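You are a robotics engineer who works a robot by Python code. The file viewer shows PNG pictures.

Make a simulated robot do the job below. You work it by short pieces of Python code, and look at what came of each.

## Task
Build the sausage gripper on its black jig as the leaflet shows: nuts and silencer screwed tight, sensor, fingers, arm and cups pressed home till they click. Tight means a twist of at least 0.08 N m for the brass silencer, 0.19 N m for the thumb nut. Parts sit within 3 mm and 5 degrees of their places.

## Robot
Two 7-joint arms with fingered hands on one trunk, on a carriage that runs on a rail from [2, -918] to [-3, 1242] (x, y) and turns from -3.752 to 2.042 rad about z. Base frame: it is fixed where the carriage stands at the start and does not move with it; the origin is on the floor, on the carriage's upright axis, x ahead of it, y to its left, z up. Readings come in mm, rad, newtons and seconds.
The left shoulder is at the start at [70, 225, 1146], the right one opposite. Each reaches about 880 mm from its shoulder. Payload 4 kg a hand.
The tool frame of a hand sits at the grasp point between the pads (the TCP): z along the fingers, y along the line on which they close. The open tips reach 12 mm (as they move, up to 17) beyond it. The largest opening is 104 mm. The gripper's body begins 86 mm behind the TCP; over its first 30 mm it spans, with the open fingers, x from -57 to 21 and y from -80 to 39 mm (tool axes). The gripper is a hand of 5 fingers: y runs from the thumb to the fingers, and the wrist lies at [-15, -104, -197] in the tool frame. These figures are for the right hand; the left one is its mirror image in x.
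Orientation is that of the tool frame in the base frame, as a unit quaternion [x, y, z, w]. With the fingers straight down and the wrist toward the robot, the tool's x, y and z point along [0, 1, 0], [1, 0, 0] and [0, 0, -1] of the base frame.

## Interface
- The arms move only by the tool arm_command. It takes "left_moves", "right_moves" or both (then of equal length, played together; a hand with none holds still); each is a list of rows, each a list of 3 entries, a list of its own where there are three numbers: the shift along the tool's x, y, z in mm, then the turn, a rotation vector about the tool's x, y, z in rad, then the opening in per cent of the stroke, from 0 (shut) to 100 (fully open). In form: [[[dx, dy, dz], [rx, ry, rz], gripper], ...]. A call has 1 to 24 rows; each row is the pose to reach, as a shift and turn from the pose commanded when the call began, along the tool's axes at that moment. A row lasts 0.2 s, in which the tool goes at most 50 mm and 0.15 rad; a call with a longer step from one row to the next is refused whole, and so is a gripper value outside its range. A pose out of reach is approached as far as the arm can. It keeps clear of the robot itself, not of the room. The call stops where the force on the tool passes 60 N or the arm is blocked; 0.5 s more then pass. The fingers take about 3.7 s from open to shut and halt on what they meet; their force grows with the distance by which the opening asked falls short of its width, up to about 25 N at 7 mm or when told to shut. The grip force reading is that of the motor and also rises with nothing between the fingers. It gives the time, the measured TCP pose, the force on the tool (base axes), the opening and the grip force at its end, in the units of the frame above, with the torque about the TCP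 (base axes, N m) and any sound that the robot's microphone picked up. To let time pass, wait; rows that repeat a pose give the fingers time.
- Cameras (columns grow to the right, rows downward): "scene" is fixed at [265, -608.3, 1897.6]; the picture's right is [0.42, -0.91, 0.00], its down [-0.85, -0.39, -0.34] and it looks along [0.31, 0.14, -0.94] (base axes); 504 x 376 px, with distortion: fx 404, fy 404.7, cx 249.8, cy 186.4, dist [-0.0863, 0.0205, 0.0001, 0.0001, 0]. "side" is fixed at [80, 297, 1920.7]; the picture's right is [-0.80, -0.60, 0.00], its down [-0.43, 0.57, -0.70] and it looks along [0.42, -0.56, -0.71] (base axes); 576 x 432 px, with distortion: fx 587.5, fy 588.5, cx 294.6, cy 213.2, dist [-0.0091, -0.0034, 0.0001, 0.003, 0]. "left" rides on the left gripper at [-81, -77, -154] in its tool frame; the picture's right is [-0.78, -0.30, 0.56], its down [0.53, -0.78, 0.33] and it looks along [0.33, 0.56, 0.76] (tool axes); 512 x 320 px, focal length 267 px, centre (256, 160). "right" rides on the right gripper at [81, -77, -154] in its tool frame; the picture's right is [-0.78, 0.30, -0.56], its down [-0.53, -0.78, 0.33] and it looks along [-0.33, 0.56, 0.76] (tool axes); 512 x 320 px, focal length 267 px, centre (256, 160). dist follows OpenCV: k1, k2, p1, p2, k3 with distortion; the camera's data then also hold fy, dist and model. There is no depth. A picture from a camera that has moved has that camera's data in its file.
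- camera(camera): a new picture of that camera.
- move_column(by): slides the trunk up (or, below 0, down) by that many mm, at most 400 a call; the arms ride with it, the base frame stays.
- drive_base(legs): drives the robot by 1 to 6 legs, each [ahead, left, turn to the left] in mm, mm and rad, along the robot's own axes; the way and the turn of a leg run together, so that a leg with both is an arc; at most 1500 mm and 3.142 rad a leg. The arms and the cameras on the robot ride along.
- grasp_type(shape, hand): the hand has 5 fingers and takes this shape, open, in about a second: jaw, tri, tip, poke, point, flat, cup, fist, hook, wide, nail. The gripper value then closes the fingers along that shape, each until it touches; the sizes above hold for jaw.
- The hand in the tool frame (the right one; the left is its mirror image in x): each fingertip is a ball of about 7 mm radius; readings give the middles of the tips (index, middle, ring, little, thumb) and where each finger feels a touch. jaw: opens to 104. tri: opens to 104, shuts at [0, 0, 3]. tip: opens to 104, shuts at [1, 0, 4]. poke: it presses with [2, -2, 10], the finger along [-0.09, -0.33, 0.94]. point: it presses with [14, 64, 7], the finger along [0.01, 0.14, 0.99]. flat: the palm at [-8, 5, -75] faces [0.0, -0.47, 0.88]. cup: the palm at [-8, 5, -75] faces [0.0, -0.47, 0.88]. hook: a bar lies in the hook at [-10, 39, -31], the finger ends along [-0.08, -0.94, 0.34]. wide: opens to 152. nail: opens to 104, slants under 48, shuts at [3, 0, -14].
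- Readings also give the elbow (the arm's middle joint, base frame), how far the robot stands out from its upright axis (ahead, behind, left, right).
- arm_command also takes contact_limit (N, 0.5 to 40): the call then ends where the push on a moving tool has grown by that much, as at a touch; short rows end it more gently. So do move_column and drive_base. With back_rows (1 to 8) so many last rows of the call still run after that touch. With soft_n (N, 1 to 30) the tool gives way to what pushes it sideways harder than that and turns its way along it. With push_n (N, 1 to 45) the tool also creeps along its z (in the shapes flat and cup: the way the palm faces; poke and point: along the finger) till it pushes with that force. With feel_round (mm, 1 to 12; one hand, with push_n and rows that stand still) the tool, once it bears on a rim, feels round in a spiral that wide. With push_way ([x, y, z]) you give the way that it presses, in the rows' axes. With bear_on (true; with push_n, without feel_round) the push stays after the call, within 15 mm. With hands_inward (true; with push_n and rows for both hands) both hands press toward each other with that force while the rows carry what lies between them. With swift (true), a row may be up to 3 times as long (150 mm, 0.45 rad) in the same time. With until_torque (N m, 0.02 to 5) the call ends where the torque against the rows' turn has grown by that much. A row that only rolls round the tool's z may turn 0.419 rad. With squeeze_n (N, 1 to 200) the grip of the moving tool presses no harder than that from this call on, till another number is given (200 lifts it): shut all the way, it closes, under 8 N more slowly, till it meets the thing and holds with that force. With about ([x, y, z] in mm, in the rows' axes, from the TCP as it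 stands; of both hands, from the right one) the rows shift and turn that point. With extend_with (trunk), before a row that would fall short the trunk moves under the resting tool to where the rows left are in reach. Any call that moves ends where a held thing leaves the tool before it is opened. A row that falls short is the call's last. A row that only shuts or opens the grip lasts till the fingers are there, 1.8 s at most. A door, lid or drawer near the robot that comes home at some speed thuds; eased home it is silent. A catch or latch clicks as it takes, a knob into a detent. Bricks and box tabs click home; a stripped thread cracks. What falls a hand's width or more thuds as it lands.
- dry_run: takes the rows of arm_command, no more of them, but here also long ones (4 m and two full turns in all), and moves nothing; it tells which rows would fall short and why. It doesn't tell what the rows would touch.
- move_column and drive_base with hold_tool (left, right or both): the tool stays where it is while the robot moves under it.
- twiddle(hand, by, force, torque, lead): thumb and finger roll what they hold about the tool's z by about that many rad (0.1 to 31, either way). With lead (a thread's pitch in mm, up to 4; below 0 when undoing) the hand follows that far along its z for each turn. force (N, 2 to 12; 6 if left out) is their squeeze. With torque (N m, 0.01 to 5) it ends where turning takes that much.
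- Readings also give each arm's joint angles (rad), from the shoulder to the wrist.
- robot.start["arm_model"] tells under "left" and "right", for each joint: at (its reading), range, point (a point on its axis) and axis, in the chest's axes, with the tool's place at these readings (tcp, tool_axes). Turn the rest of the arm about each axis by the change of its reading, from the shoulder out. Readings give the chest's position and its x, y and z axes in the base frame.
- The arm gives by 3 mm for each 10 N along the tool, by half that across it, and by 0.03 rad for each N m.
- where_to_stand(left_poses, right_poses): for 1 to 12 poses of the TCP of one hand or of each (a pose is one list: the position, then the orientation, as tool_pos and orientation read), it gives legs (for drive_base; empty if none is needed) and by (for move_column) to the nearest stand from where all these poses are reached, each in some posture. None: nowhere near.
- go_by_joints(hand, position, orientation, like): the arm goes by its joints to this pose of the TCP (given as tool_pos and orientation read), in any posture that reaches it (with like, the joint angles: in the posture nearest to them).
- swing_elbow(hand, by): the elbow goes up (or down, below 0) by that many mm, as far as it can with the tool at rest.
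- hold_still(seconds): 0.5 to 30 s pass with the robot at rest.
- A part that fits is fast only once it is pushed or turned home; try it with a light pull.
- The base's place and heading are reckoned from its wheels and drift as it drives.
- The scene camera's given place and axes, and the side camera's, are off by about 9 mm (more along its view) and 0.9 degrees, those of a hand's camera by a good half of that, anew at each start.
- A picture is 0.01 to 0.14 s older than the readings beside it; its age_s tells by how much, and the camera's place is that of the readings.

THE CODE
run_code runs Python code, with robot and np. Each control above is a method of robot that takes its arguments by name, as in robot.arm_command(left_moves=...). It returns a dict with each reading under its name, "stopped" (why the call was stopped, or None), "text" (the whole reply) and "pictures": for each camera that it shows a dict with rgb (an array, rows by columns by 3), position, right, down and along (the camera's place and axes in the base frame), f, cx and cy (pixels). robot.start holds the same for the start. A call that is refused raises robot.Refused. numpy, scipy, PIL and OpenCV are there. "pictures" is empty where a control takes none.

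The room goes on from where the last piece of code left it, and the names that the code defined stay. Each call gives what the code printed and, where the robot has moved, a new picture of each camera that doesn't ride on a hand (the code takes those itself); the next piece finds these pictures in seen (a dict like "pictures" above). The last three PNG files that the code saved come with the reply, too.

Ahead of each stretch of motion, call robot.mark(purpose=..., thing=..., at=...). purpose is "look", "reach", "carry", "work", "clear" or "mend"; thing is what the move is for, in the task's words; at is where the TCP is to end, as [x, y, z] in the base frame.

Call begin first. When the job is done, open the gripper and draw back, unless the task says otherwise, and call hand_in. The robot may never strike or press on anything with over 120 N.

Request:
begin()

```text
The code runs in /workdir/runs/start0.
time: 0.0
left_tool_pos: [514.2, -86.9, 1177.2]
left_orientation: [0.706, 0.708, 0.0, -0.001]
left_force: [-0.3, -0.2, -0.4]
left_moment: [0.02, -0.04, 0.0]
left_opening: 103.8
left_grip_force: 0.1
left_shape: jaw
left_fingertips: [[-6.4, 58.1, 3.2], [11.3, 58.9, 4.2], [27.8, 60.6, 0.8], [42.1, 56.9, -20.0], [0.0, -58.6, 1.8]]
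left_joint angles: [1.948, 0.079, -1.311, 1.525, 1.285, -1.789, 1.382]
left_elbow: [385.7, 236.4, 1277.5]
right_tool_pos: [412.9, -468.7, 1072.4]
right_orientation: [0.707, 0.708, 0.0, 0.0]
right_force: [0.2, -0.2, -0.1]
right_moment: [-0.02, -0.01, 0.0]
right_opening: 103.7
right_grip_force: 0.0
right_shape: jaw
right_fingertips: [[6.1, 58.1, 3.6], [-11.5, 59.9, 3.7], [-28.5, 58.9, -0.6], [-43.3, 57.0, -18.6], [-0.4, -58.4, 1.7]]
right_joint angles: [0.574, 2.129, -0.536, 2.065, 1.894, -0.815, 0.227]
right_elbow: [-11.3, -519.0, 1299.7]
trunk travel left (down, up): [-641.0, 299.0]
robot x, y, heading: [-0.3, 0.2, 0.001]
stands out: [590.0, 228.0, 1462.0, 1139.0]
chest position: [0.1, -0.4, 1146.6]
chest axes: [[1.0, 0.0, 0.0], [0.0, 1.0, 0.0], [0.0, 0.0, 1.0]]
at 0 s; pictures: scene, side
```

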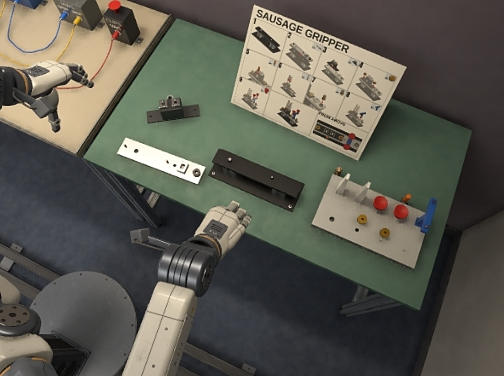

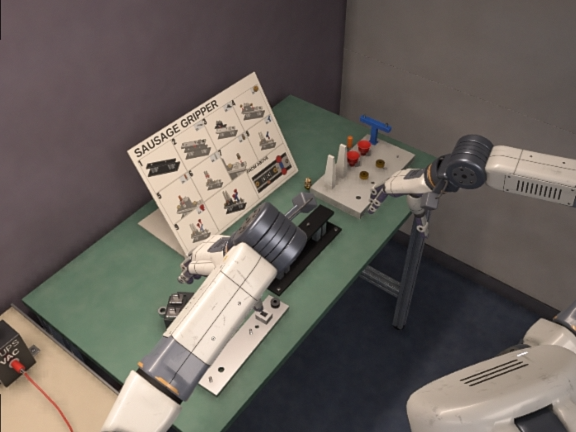

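```python
import numpy as np, cv2, os
from PIL import Image
print(robot.start.keys())
print(robot.start['arm_model'])
P={}
for c in ['scene','side','left','right']:
    r=robot.camera(camera=c)
    P[c]=r['pictures'][c]
    print(c,{k:v for k,v in P[c].items() if k!='rgb'})
    Image.fromarray(P[c]['rgb']).save(f'{c}0.png')
def up(img,box,s,name):
    x0,y0,x1,y1=box
    im=Image.fromarray(img).crop(box).resize((int((x1-x0)*s),int((y1-y0)*s)),Image.LANCZOS)
    im.save(name)
up(P['scene']['rgb'],(220,0,420,170),6,'a.png')
up(P['left']['rgb'],(0,0,512,320),2.5,'b.png')
up(P['right']['rgb'],(0,0,512,320),2.5,'c.png')
print(os.getcwd())
```

```text
dict_keys(['stopped', 'text', 'time', 'left_tool_pos', 'left_orientation', 'left_force', 'left_moment', 'left_opening', 'left_grip_force', 'left_shape', 'left_fingertips', 'left_joint angles', 'left_elbow', 'right_tool_pos', 'right_orientation', 'right_force', 'right_moment', 'right_opening', 'right_grip_force', 'right_shape', 'right_fingertips', 'right_joint angles', 'right_elbow', 'trunk travel left (down, up)', 'robot x, y, heading', 'stands out', 'chest position', 'chest axes', 'pictures', 'arm_model'])
{'left': {'at': [1.94709, 0.07767, -1.31039, 1.52455, 1.28509, -1.78896, 1.3823], 'range': [[-1.15192, 2.96706], [-0.40143, 2.56563], [-2.56563, 2.56563], [0.03491, 2.51327], [-2.86234, 2.86234], [-2.00713, 2.00713], [-3.00197, 3.00197]], 'point': [[70.0, 155.0, 0.0], [70.0, 225.0, 0.0], [164.6, 232.9, 37.4], [384.7, 232.1, 129.9], [405.1, 136.4, 166.0], [409.0, -72.2, 227.7], [442.1, -72.2, 183.8]], 'axis': [[0.0, -1.0, 0.0], [-0.3675, 0.0, 0.93], [-0.9272, -0.0776, -0.3664], [0.3737, -0.2566, -0.8913], [-0.018, 0.9588, -0.2836], [-0.7845, -0.1894, -0.5905], [-0.6013, -0.0007, 0.799]], 'slides': [False, False, False, False,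 False, False, False], 'tcp': [513.4, -87.2, 30.4], 'tool_axes': [[-0.0021, 1.0, -0.0007], [1.0, 0.0021, -0.0007], [-0.0007, -0.0007, -1.0]]}, 'right': {'at': [0.57439, 2.12948, -0.53634, 2.06472, 1.89368, -0.81559, 0.22672], 'range': [[-1.15192, 2.96706], [-0.40143, 2.56563], [-2.56563, 2.56563], [0.03491, 2.51327], [-2.86234, 2.86234], [-2.00713, 2.00713], [-3.00197, 3.00197]], 'point': [[70.0, -155.0, 0.0], [70.0, -225.0, 0.0], [40.6, -311.5, 45.4], [-8.8, -518.7, 153.3], [95.5, -519.5, 149.9], [308.6, -483.9, 123.8], [341.7, -483.9, 79.9]], 'axis': [[0.0, -1.0, 0.0], [-0.8395, 0.0, -0.5434], [-0.288, -0.848, 0.4449], [0.0329, 0.4556, 0.8896], [0.9792, 0.1635, -0.1199], [0.1793, -0.9744, 0.1358], [0.6023, -0.0004, -0.7983]], 'slides': [False, False, False, False, False, False, False], 'tcp': [413.1, -469.0, -73.4], 'tool_axes': [[0.0002, 1.0, -0.0004], [1.0, -0.0002, 0.0006], [0.0006, -0.0004, -1.0]]}}
scene {'position': array([ 265. , -608.3, 1897.6]), 'right': array([ 0.4185, -0.9082,  0.    ]), 'down': array([-0.8546, -0.3938, -0.3386]), 'along': array([ 0.3075,  0.1417, -0.9409]), 'f': 404.0, 'cx': 249.8, 'cy': 186.4, 'fy': 404.7, 'dist': array([-0.0863,  0.0205,  0.0001,  0.0001,  0.    ]), 'model': 'radial', 'age_s': 0.089}
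side {'position': array([  80. ,  297. , 1920.7]), 'right': array([-0.7978, -0.6029,  0.    ]), 'down': array([-0.4287,  0.5672, -0.7032]), 'along': array([ 0.424, -0.561, -0.711]), 'f': 587.5, 'cx': 294.6, 'cy': 213.2, 'fy': 588.5, 'dist': array([-0.0091, -0.0034,  0.0001,  0.003 ,  0.    ]), 'model': 'radial', 'age_s': 0.047}
left {'position': array([ 436.2, -168.5, 1331.8]), 'right': array([-0.2945, -0.777 , -0.5562]), 'down': array([-0.778 ,  0.5331, -0.3326]), 'along': array([ 0.5549,  0.3347, -0.7616]), 'f': 266.9, 'cx': 256.0, 'cy': 160.0, 'age_s': 0.024}
right {'position': array([ 337.9, -387. , 1227. ]), 'right': array([ 0.2955, -0.776 ,  0.5572]), 'down': array([-0.7765, -0.5348, -0.3332]), 'along': array([ 0.5566, -0.3342, -0.7606]), 'f': 266.9, 'cx': 256.0, 'cy': 160.0, 'age_s': 0.026}
/workdir/runs/start0
at 0 s; pictures: a.png, b.png, c.png
```

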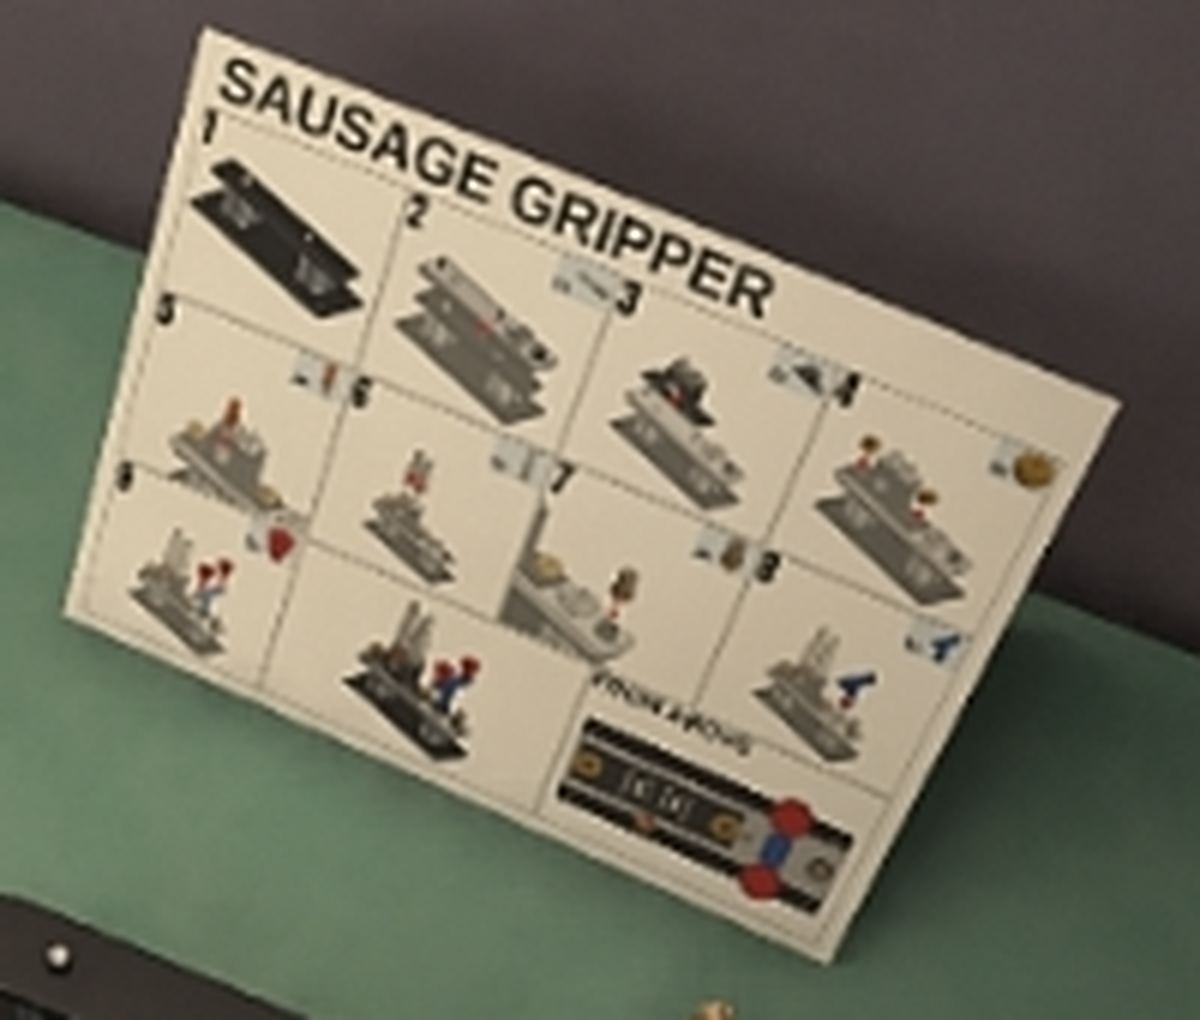

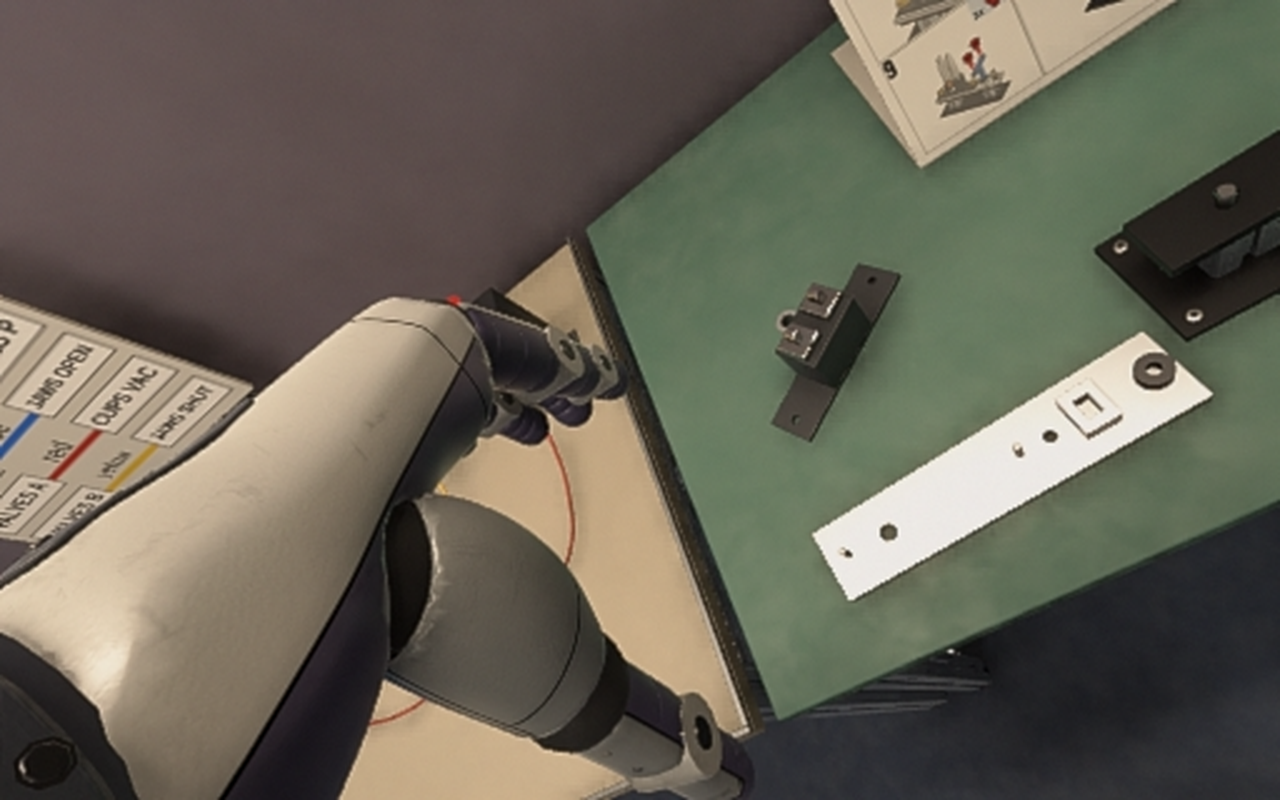

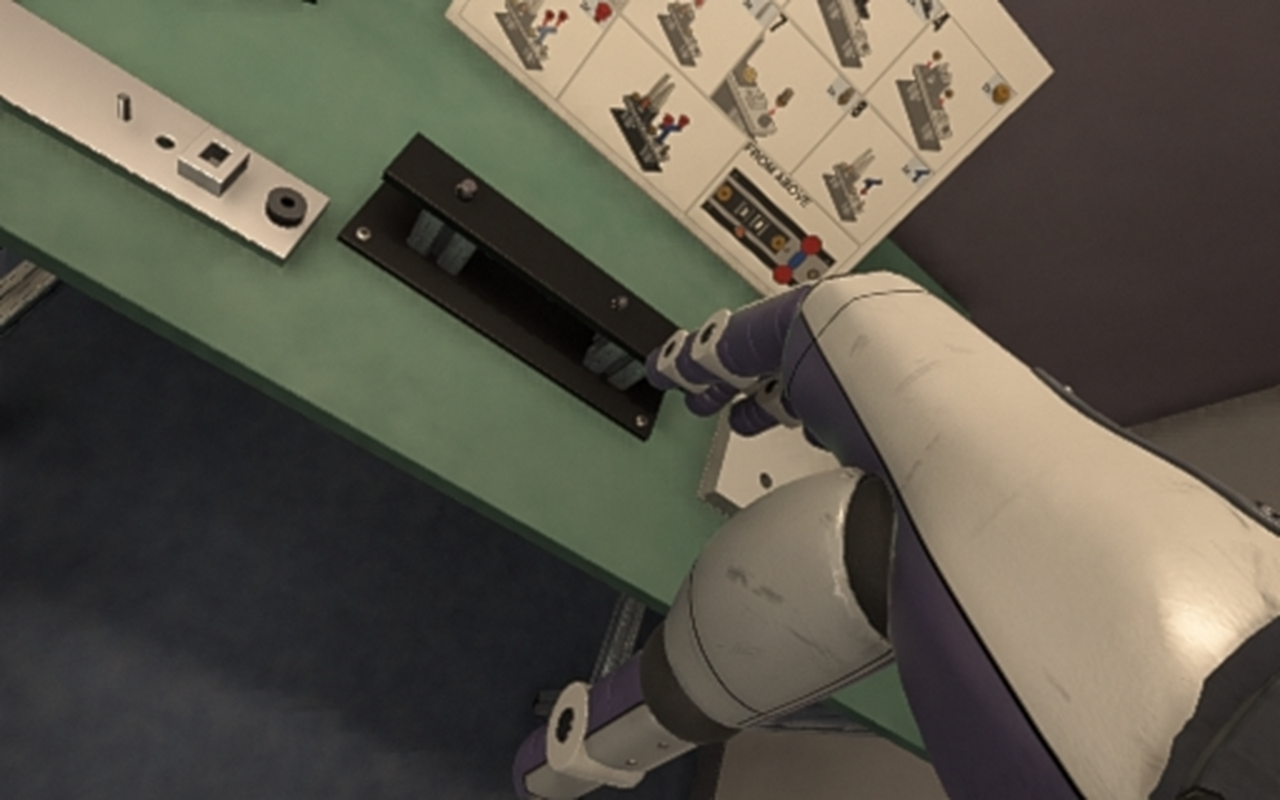

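```python
def grab(c,n=6):
    ims=[]
    for i in range(n):
        r=robot.camera(camera=c); p=r['pictures'][c]; ims.append(p['rgb'].astype(np.float32))
    p=dict(p); p['rgb']=np.clip(np.mean(ims,0)+0.5,0,255).astype(np.uint8); p['fl']=np.mean(ims,0)
    p['sd']=float(np.std(ims,0).mean())
    return p
for c in P: 
    P[c]=grab(c,8); print(c,P[c]['sd'])
P0=dict(P)
def up(img,box,s,name,gam=1.0):
    x0,y0,x1,y1=box
    if gam!=1: img=(255*(img/255.)**gam).astype(np.uint8)
    im=Image.fromarray(img).crop(box).resize((int((x1-x0)*s),int((y1-y0)*s)),Image.BICUBIC)
    im.save(name)
up(P['side']['rgb'],(120,65,310,260),6,'a.png')
up(P['side']['rgb'],(290,100,430,230),8,'b.png')
up(P['scene']['rgb'],(300,155,450,280),8,'c.png')
```

```text
scene 0.6892601847648621
side 0.7015995979309082
left 4.033215522766113
right 4.764065742492676
at 0 s; pictures: a.png, b.png, c.png
```

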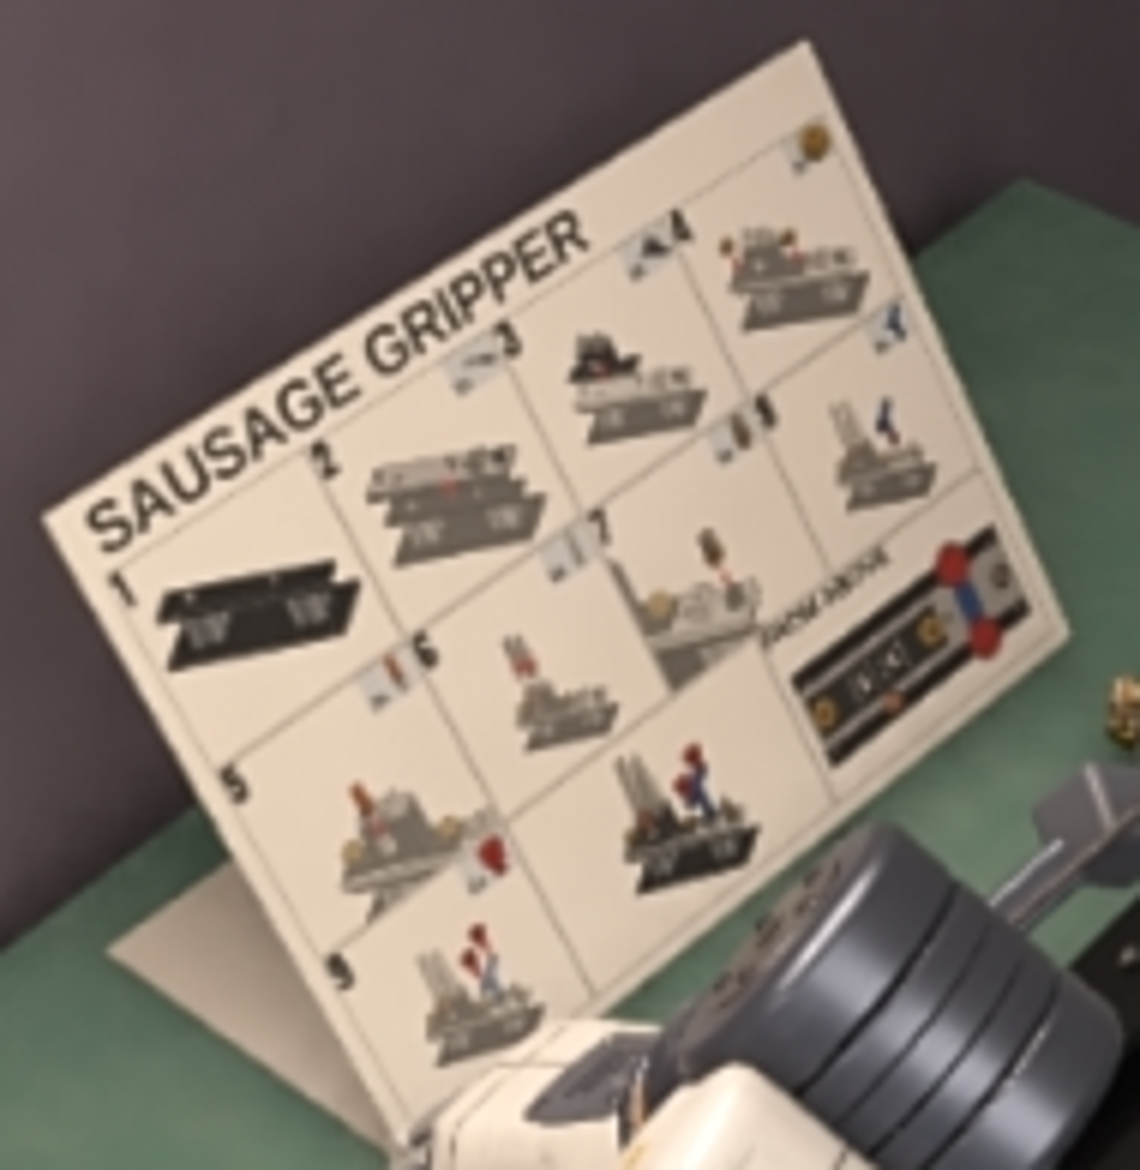

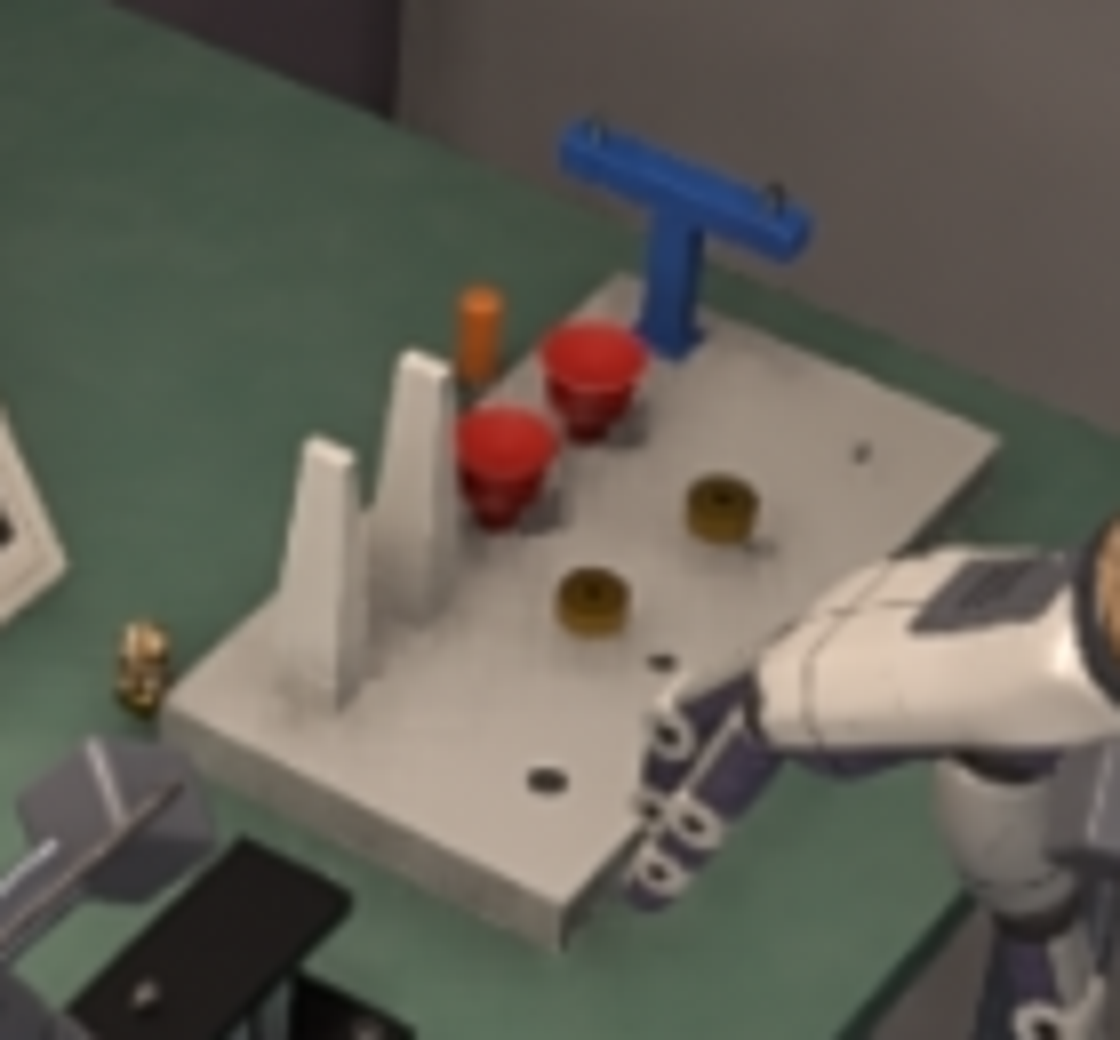

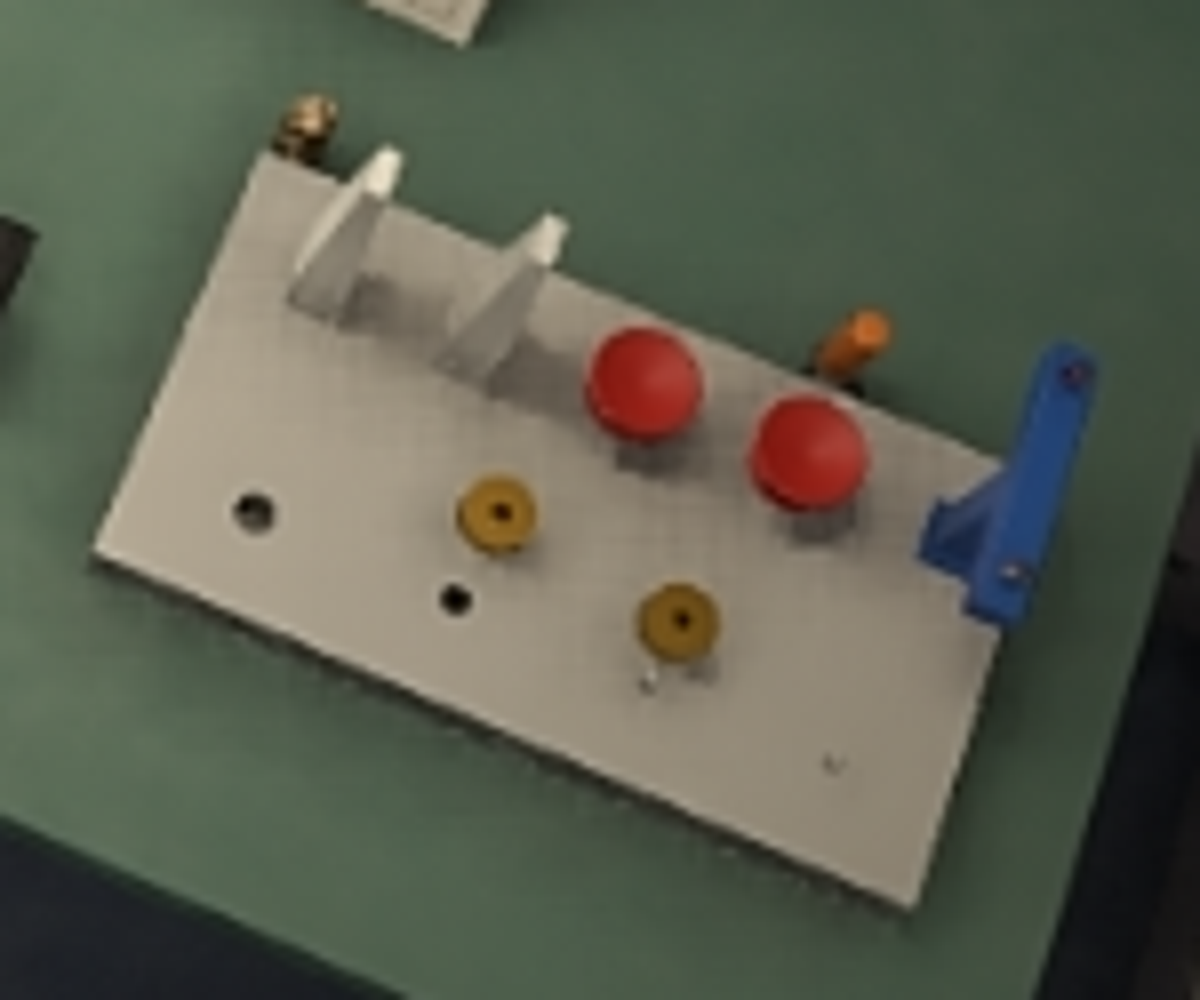

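```python
up(P['scene']['rgb'],(110,85,315,220),6,'a.png',0.7)
up(P['left']['rgb'],(300,50,512,250),6,'b.png',0.7)
up(P['right']['rgb'],(0,0,290,190),5,'c.png',0.7)
```

```text
at 0 s; pictures: a.png, b.png, c.png
```

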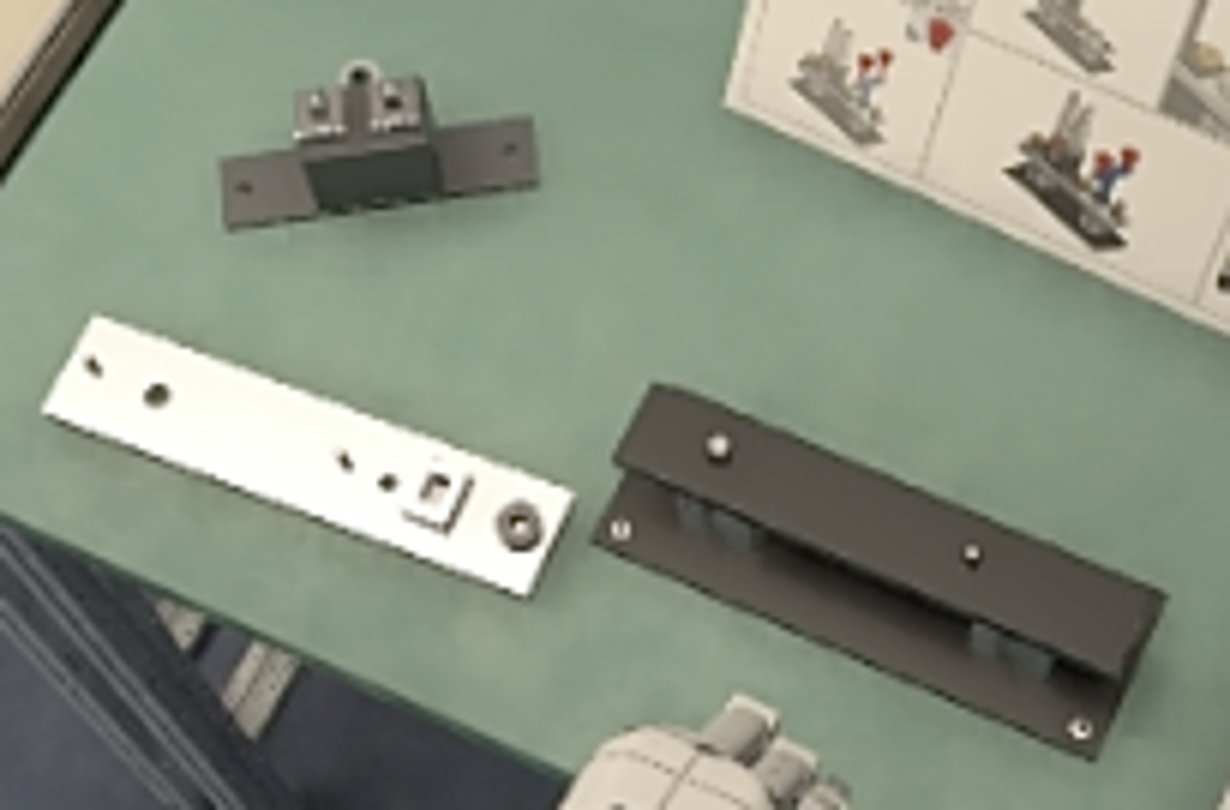

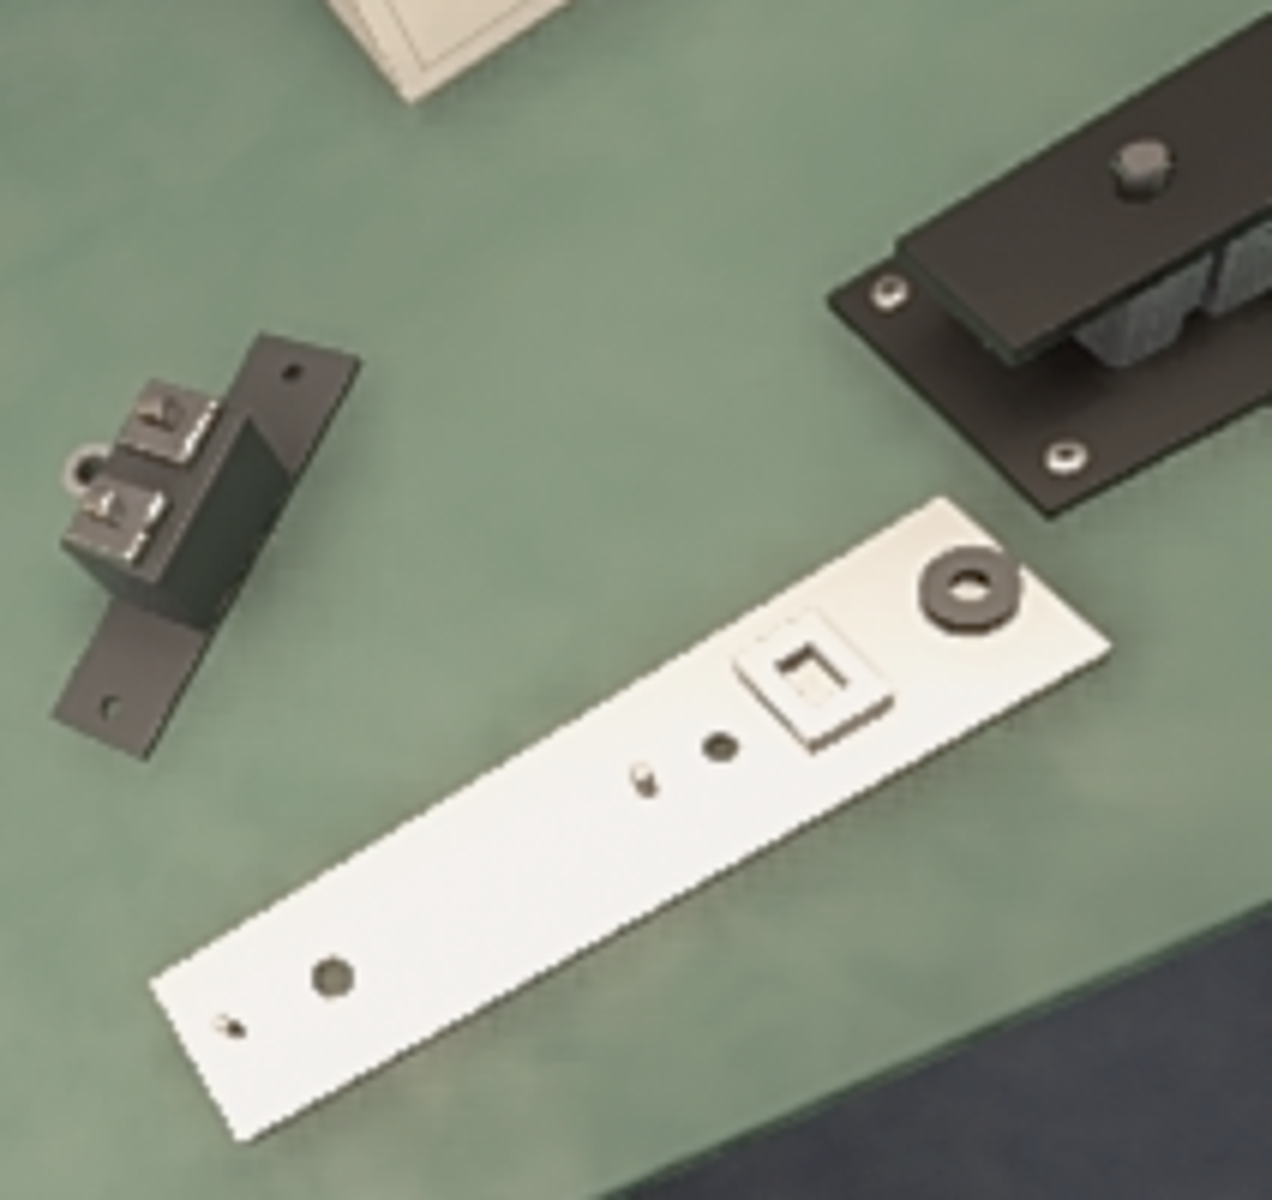

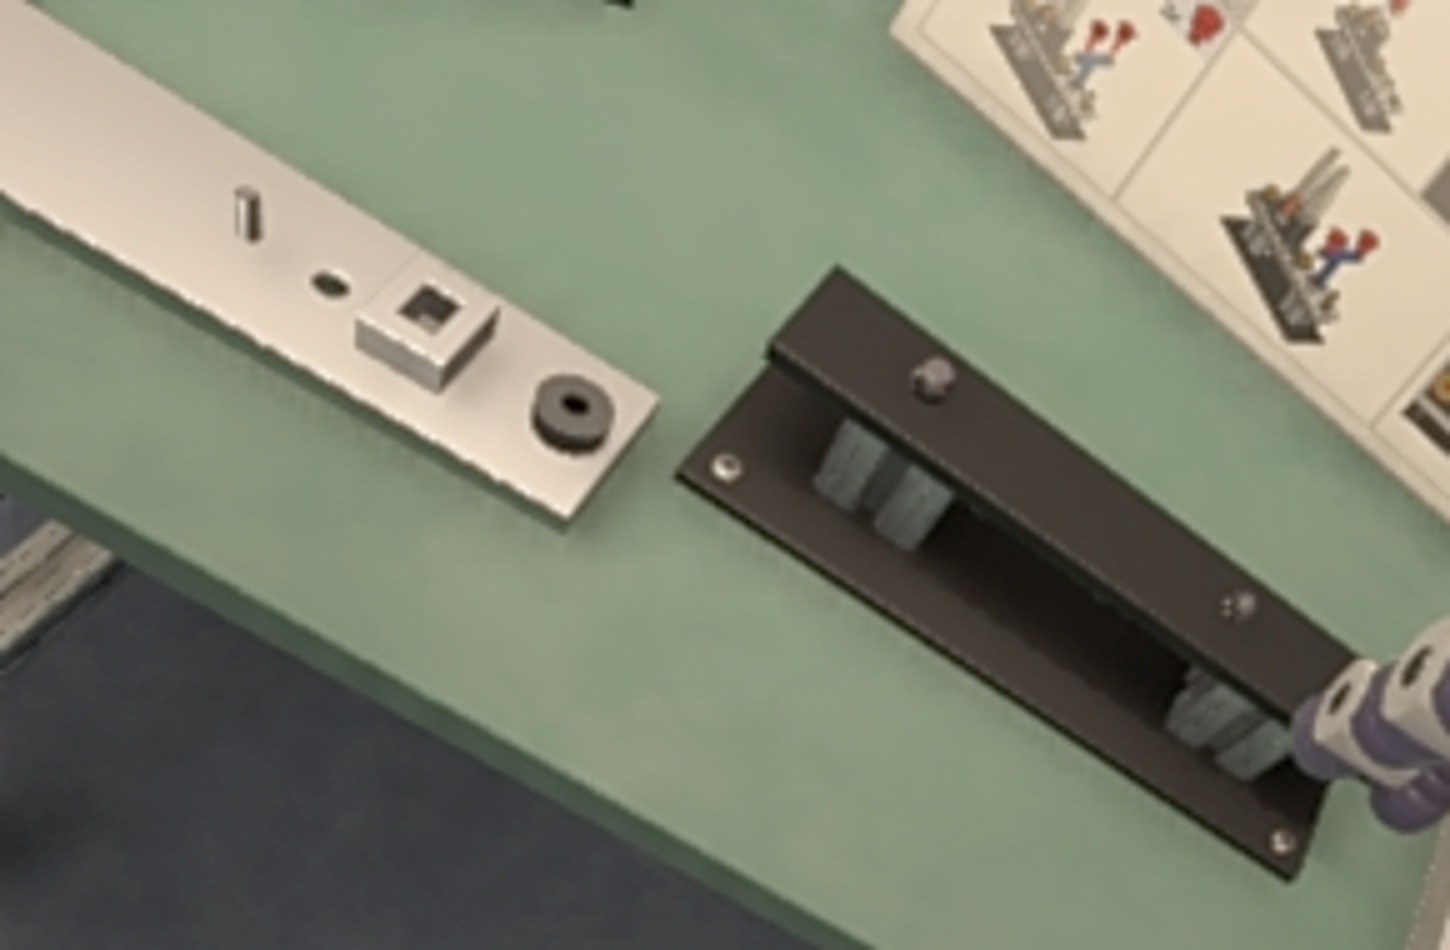

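```python
from scipy.spatial.transform import Rotation as Rot
from scipy.optimize import least_squares
np.set_printoptions(precision=2,suppress=True,linewidth=160)
def camR(p):
    M=np.array([p['right'],p['down'],p['along']],float).T
    U,S,Vt=np.linalg.svd(M); return U@Vt
def Kof(p): return np.array([[p['f'],0,p['cx']],[0,p.get('fy',p['f']),p['cy']],[0,0,1.]])
def ray(p,uv):
    d=np.array(p.get('dist',np.zeros(5)),float)
    x=cv2.undistortPoints(np.array([[uv]],float),Kof(p),d)[0,0]
    v=camR(p)@np.array([x[0],x[1],1.]); return np.array(p['position'],float),v/np.linalg.norm(v)
def proj(p,X):
    X=np.atleast_2d(np.array(X,float)); Xc=(X-p['position'])@camR(p)
    d=np.array(p.get('dist',np.zeros(5)),float)
    x=Xc[:,0]/Xc[:,2]; y=Xc[:,1]/Xc[:,2]; r2=x*x+y*y
    k=1+d[0]*r2+d[1]*r2**2+d[4]*r2**3
    xd=x*k+2*d[2]*x*y+d[3]*(r2+2*x*x); yd=y*k+d[2]*(r2+2*y*y)+2*d[3]*x*y
    return np.stack([p['f']*xd+p['cx'],p.get('fy',p['f'])*yd+p['cy']],1)
def onz(p,uv,z):
    o,v=ray(p,uv); return o+v*(z-o[2])/v[2]
def tri(obs):
    A=np.zeros((3,3));b=np.zeros(3);L=[]
    for p,uv in obs:
        o,v=ray(p,uv);M=np.eye(3)-np.outer(v,v);A+=M;b+=M@o;L.append((M,o))
    X=np.linalg.solve(A,b);return X,[round(float(np.linalg.norm(M@(X-o))),1) for M,o in L]
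def px(box,s,u,v): return (box[0]+u/s-0.5,box[1]+v/s-0.5)
S=lambda u,v:px((110,85),6,u,v); L=lambda u,v:px((300,50),6,u,v); R_=lambda u,v:px((0,0),5,u,v)
obs={
'pl_c_fr':{'scene':S(576,493),'left':L(941,495),'right':R_(661,399)},
'pl_c_nr':{'scene':S(527,597),'left':L(1112,646),'right':R_(567,519)},
'pl_c_fl':{'scene':S(95,315),'left':L(149,985)},
'pl_c_nl':{'scene':S(42,410),'left':L(241,1144)},
'pl_h_small':{'scene':S(388,482),'left':L(720,746),'right':R_(330,284)},
'pl_h_big':{'scene':S(157,395),'left':L(333,977)},
'port':{'scene':S(520,525),'left':L(969,585),'right':R_(574,404)},
'jig_pinB':{'scene':S(719,444),'left':L(1142,160),'right':R_(936,372)},
'jig_pinS':{'scene':S(972,551),'right':R_(1243,601)},
'jig_scr_nl':{'scene':S(621,528),'left':L(1066,455),'right':R_(728,465)},
'jig_scr_nr':{'scene':S(1080,728),'right':R_(1283,840)},
'jig_b_nl':{'scene':S(592,541),'left':L(1050,513),'right':R_(676,473)},
'jig_t_nl':{'scene':S(614,457),'left':L(1015,352),'right':R_(772,343)},
'jig_t_fl':{'scene':S(655,382),'left':L(897,241),'right':R_(838,265)},
'leaf_bl':{'scene':S(725,103),'left':L(411,104),'right':R_(889,28)},
'body_h1':{'scene':S(243,188),'left':L(111,707)},
'body_h2':{'scene':S(511,149),'left':L(292,373)},
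'body_ring':{'scene':S(360,75),'left':L(88,470)},
}
for k,o in obs.items(): print(k,*tri([(P[c],uv) for c,uv in o.items()]))
up(P['right']['rgb'],(170,0,430,130),6,'a.png')
```

```text
pl_c_fr [ 619.41 -304.66  826.48] [3.1, 1.7, 2.7]
pl_c_nr [ 562.8  -307.83  826.52] [3.4, 1.4, 2.8]
pl_c_fl [606.12 -39.84 816.92] [1.4, 1.4]
pl_c_nl [548.9  -44.03 818.92] [0.6, 0.6]
pl_h_small [ 586.01 -221.02  828.35] [2.8, 1.5, 2.4]
pl_h_big [579.14 -94.19 823.3 ] [1.3, 1.3]
port [ 589.9  -291.23  839.53] [3.6, 1.8, 3.1]
jig_pinB [ 647.4 -370.   885.9] [2.0, 1.3, 2.0]
jig_pinS [ 646.6  -495.69  887.94] [1.8, 1.8]
jig_scr_nl [ 612.43 -332.37  826.51] [3.2, 1.7, 2.9]
jig_scr_nr [ 611.04 -569.04  829.43] [3.3, 3.3]
jig_b_nl [ 602.39 -321.38  820.93] [3.2, 1.5, 2.6]
jig_t_nl [ 626.1  -326.26  874.31] [2.3, 2.0, 2.9]
jig_t_fl [ 668.11 -326.42  875.42] [2.9, 1.9, 2.6]
leaf_bl [ 845.1  -273.65  820.91] [2.7, 2.0, 2.2]
body_h1 [698.76 -73.19 820.33] [1.7, 1.7]
body_h2 [ 776.47 -186.35  817.53] [1.5, 1.5]
body_ring [ 764.8  -112.11  855.6 ] [1.5, 1.5]
at 0 s; pictures: a.png
```

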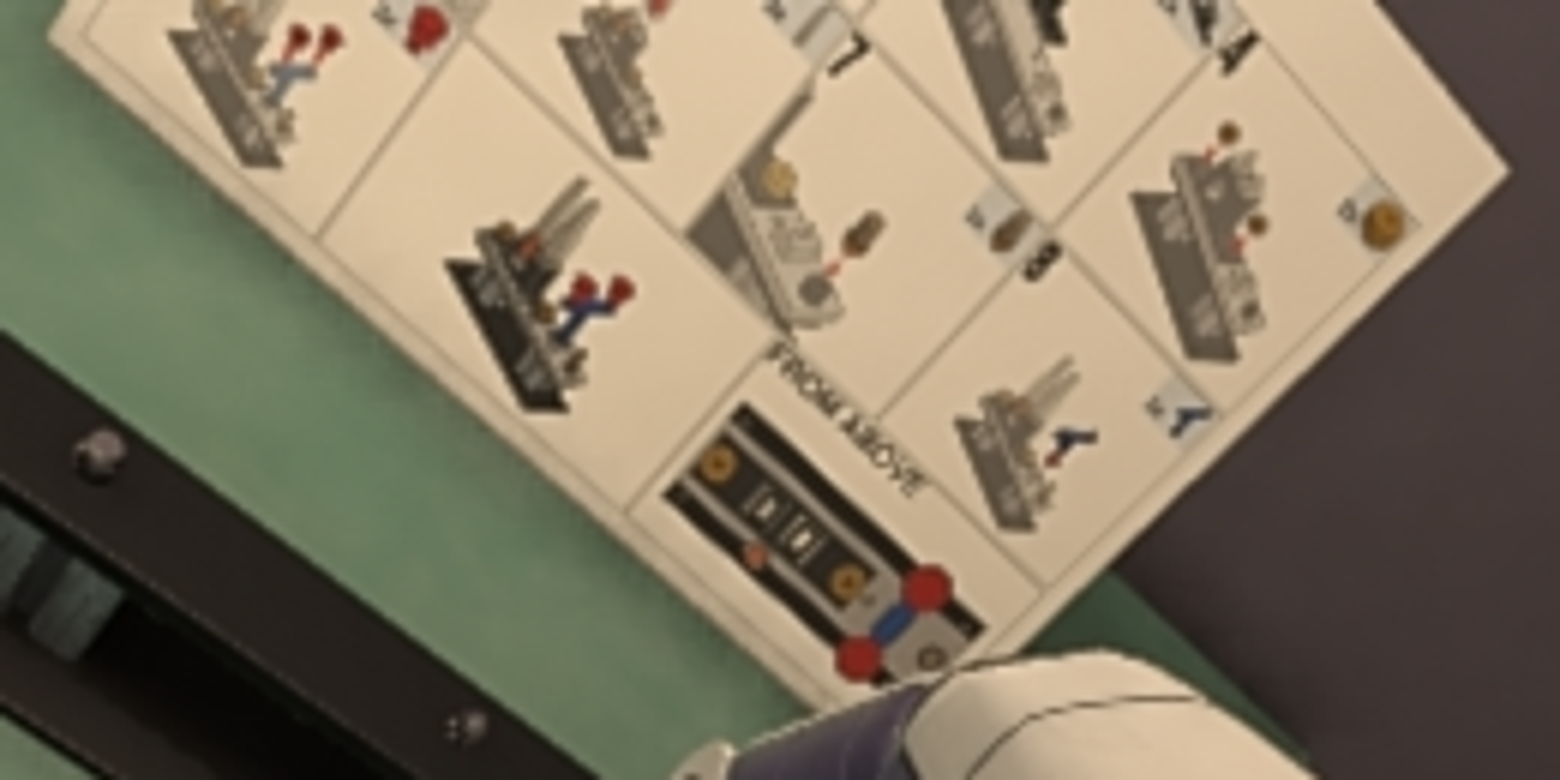

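```python
T=lambda u,v:px((300,155),8,u,v); D=lambda u,v:px((290,100),8,u,v)
SL=lambda u,v:px((220,0),6,u,v); DL=lambda u,v:px((120,65),6,u,v); RL=lambda u,v:px((170,0),6,u,v)
obs.update({
'tray_nl':{'scene':T(94,548),'side':D(563,905)},
'tray_fl':{'scene':T(263,150),'side':D(163,697)},
'tray_nr':{'scene':T(914,908),'side':D(1001,438)},
'tray_hole':{'scene':T(255,512),'side':D(547,780),'right':(766/2.5-.5,480/2.5-.5)},
'tray_hole2':{'scene':T(456,599),'side':D(662,662)},
'nut1':{'scene':T(502,512),'side':D(593,591)},
'nut2':{'scene':T(682,620),'side':D(722,497)},
'cup1':{'scene':T(646,379),'side':D(505,441)},
'cup2':{'scene':T(811,451),'side':D(595,355)},
'sensor':{'scene':T(870,330),'side':D(481,298)},
'sil':{'scene':T(316,112),'side':D(144,635)},
'f1':{'scene':T(385,172),'side':D(330,450)},
'f2':{'scene':T(549,238),'side':D(426,364)},
'arm_pf':{'scene':T(1080,370),'side':D(597,122)},
'arm_pn':{'scene':T(1019,571),'side':D(777,190)},
'leaf_tl':{'scene':SL(206,26),'side':DL(41,515)},
'leaf_tr':{'scene':SL(1123,402),'side':DL(806,39),'right':RL(1512,172)},
'leaf_br':{'scene':SL(830,966),'side':DL(1071,635)},
})
def adj(p,x):
    q=dict(p); Rm=camR(p)@Rot.from_rotvec(x[3:6]).as_matrix()
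    q['position']=p['position']+camR(p)@x[:3]; q['right'],q['down'],q['along']=Rm.T; return q
cams=['scene','side','left','right']; names=list(obs)
X0=np.array([tri([(P0[c],uv) for c,uv in obs[k].items()])[0] for k in names])
same=[['pl_c_fr','pl_c_nr','pl_c_fl','pl_c_nl','pl_h_small','pl_h_big'],['jig_pinB','jig_pinS'],['jig_scr_nl','jig_scr_nr'],['jig_t_nl','jig_t_fl'],['body_h1','body_h2'],['tray_nl','tray_fl','tray_nr','tray_hole','tray_hole2'],['nut1','nut2'],['cup1','cup2'],['f1','f2'],['arm_pf','arm_pn'],['leaf_tl','leaf_tr'],['leaf_bl','leaf_br']]
def res(x):
    Q={c:adj(P0[c],x[6*i:6*i+6]) for i,c in enumerate(cams)}
    X=x[24:].reshape(-1,3); r=[]
    for i,c in enumerate(cams):
        s=1 if i<2 else .55
        r+=list(x[6*i:6*i+3]/(6*s))+list(x[6*i+3:6*i+6]/(0.01*s))
    for k,Xk in zip(names,X):
        for c,uv in obs[k].items(): r+=list((proj(Q[c],Xk)[0]-uv)/0.35)
    for g in same:
        z=np.array([X[names.index(k),2] for k in g]); r+=list((z-z.mean())/0.1)
    return np.array(r)
sol=least_squares(res,np.r_[np.zeros(24),X0.ravel()],x_scale='jac')
print(sol.cost,len(sol.fun)); print(sol.x[:24].reshape(4,6)*[1,1,1,57.3,57.3,57.3])
W0=dict(zip(names,sol.x[24:].reshape(-1,3)))
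for k in names: print(k,W0[k])
Q0={c:adj(P0[c],sol.x[6*i:6*i+6]) for i,c in enumerate(cams)}
print('wall',onz(Q0['scene'],(462,231),0),onz(Q0['scene'],(422,375),0))
print('table',[onz(Q0['scene'],uv,818) for uv in [(83,157),(421,310),(471,130),(176,18)]])
```

```text
13.018138472249706 223
[[ 1.6   3.87  5.86  0.43 -0.06 -0.22]
 [-4.64  0.31 -2.79 -0.33 -0.09 -0.02]
 [-0.46 -1.39 -0.84  0.02  0.12 -0.1 ]
 [-0.22  0.92 -0.8  -0.02  0.02 -0.09]]
pl_c_fr [ 620.4  -305.12  827.69]
pl_c_nr [ 563.88 -308.44  827.69]
pl_c_fl [604.79 -44.31 827.69]
pl_c_nl [548.61 -48.05 827.69]
pl_h_small [ 587.5 -221.5  827.7]
pl_h_big [580.06 -96.39 827.69]
port [ 590.98 -291.58  840.67]
jig_pinB [ 648.25 -370.51  886.71]
jig_pinS [ 648.84 -495.23  886.7 ]
jig_scr_nl [ 613.56 -332.85  827.58]
jig_scr_nr [ 614.09 -568.72  827.59]
jig_b_nl [ 603.46 -321.9   822.01]
jig_t_nl [ 626.93 -326.71  875.33]
jig_t_fl [ 669.79 -326.75  875.34]
leaf_bl [ 846.14 -273.59  821.72]
body_h1 [699.22 -74.9  824.56]
body_h2 [ 775.16 -187.59  824.55]
body_ring [ 764.32 -113.6   860.61]
tray_nl [ 588.13 -641.21  844.18]
tray_fl [ 747.15 -641.75  844.18]
tray_nr [ 589.27 -931.5   844.18]
tray_hole [ 623.09 -686.05  844.18]
tray_hole2 [ 623.29 -758.22  844.18]
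nut1 [ 653.04 -759.97  858.86]
nut2 [ 643.44 -827.42  858.86]
cup1 [ 707.96 -785.79  879.84]
cup2 [ 707.97 -844.02  879.84]
sensor [ 759.16 -850.35  876.29]
sil [ 762.97 -652.73  856.12]
f1 [ 708.1  -676.02  949.16]
f2 [ 708.56 -730.81  949.16]
arm_pf [ 750.07 -904.65  926.55]
arm_pn [ 677.89 -906.15  926.57]
leaf_tl [ 997.   -280.81 1084.14]
leaf_tr [ 977.73 -701.17 1084.15]
leaf_br [ 826.96 -695.59  821.72]
wall [ 1124.32 -1359.08     0.  ] [  417.5 -1371.6     0. ]
table [array([498.2 ,  41.58, 818.  ]), array([ 500.64, -991.11,  818.  ]), array([1076.15, -981.61,  818.  ]), array([1070.36,   42.55,  818.  ])]
at 0 s; pictures: none, as the robot has not moved
```

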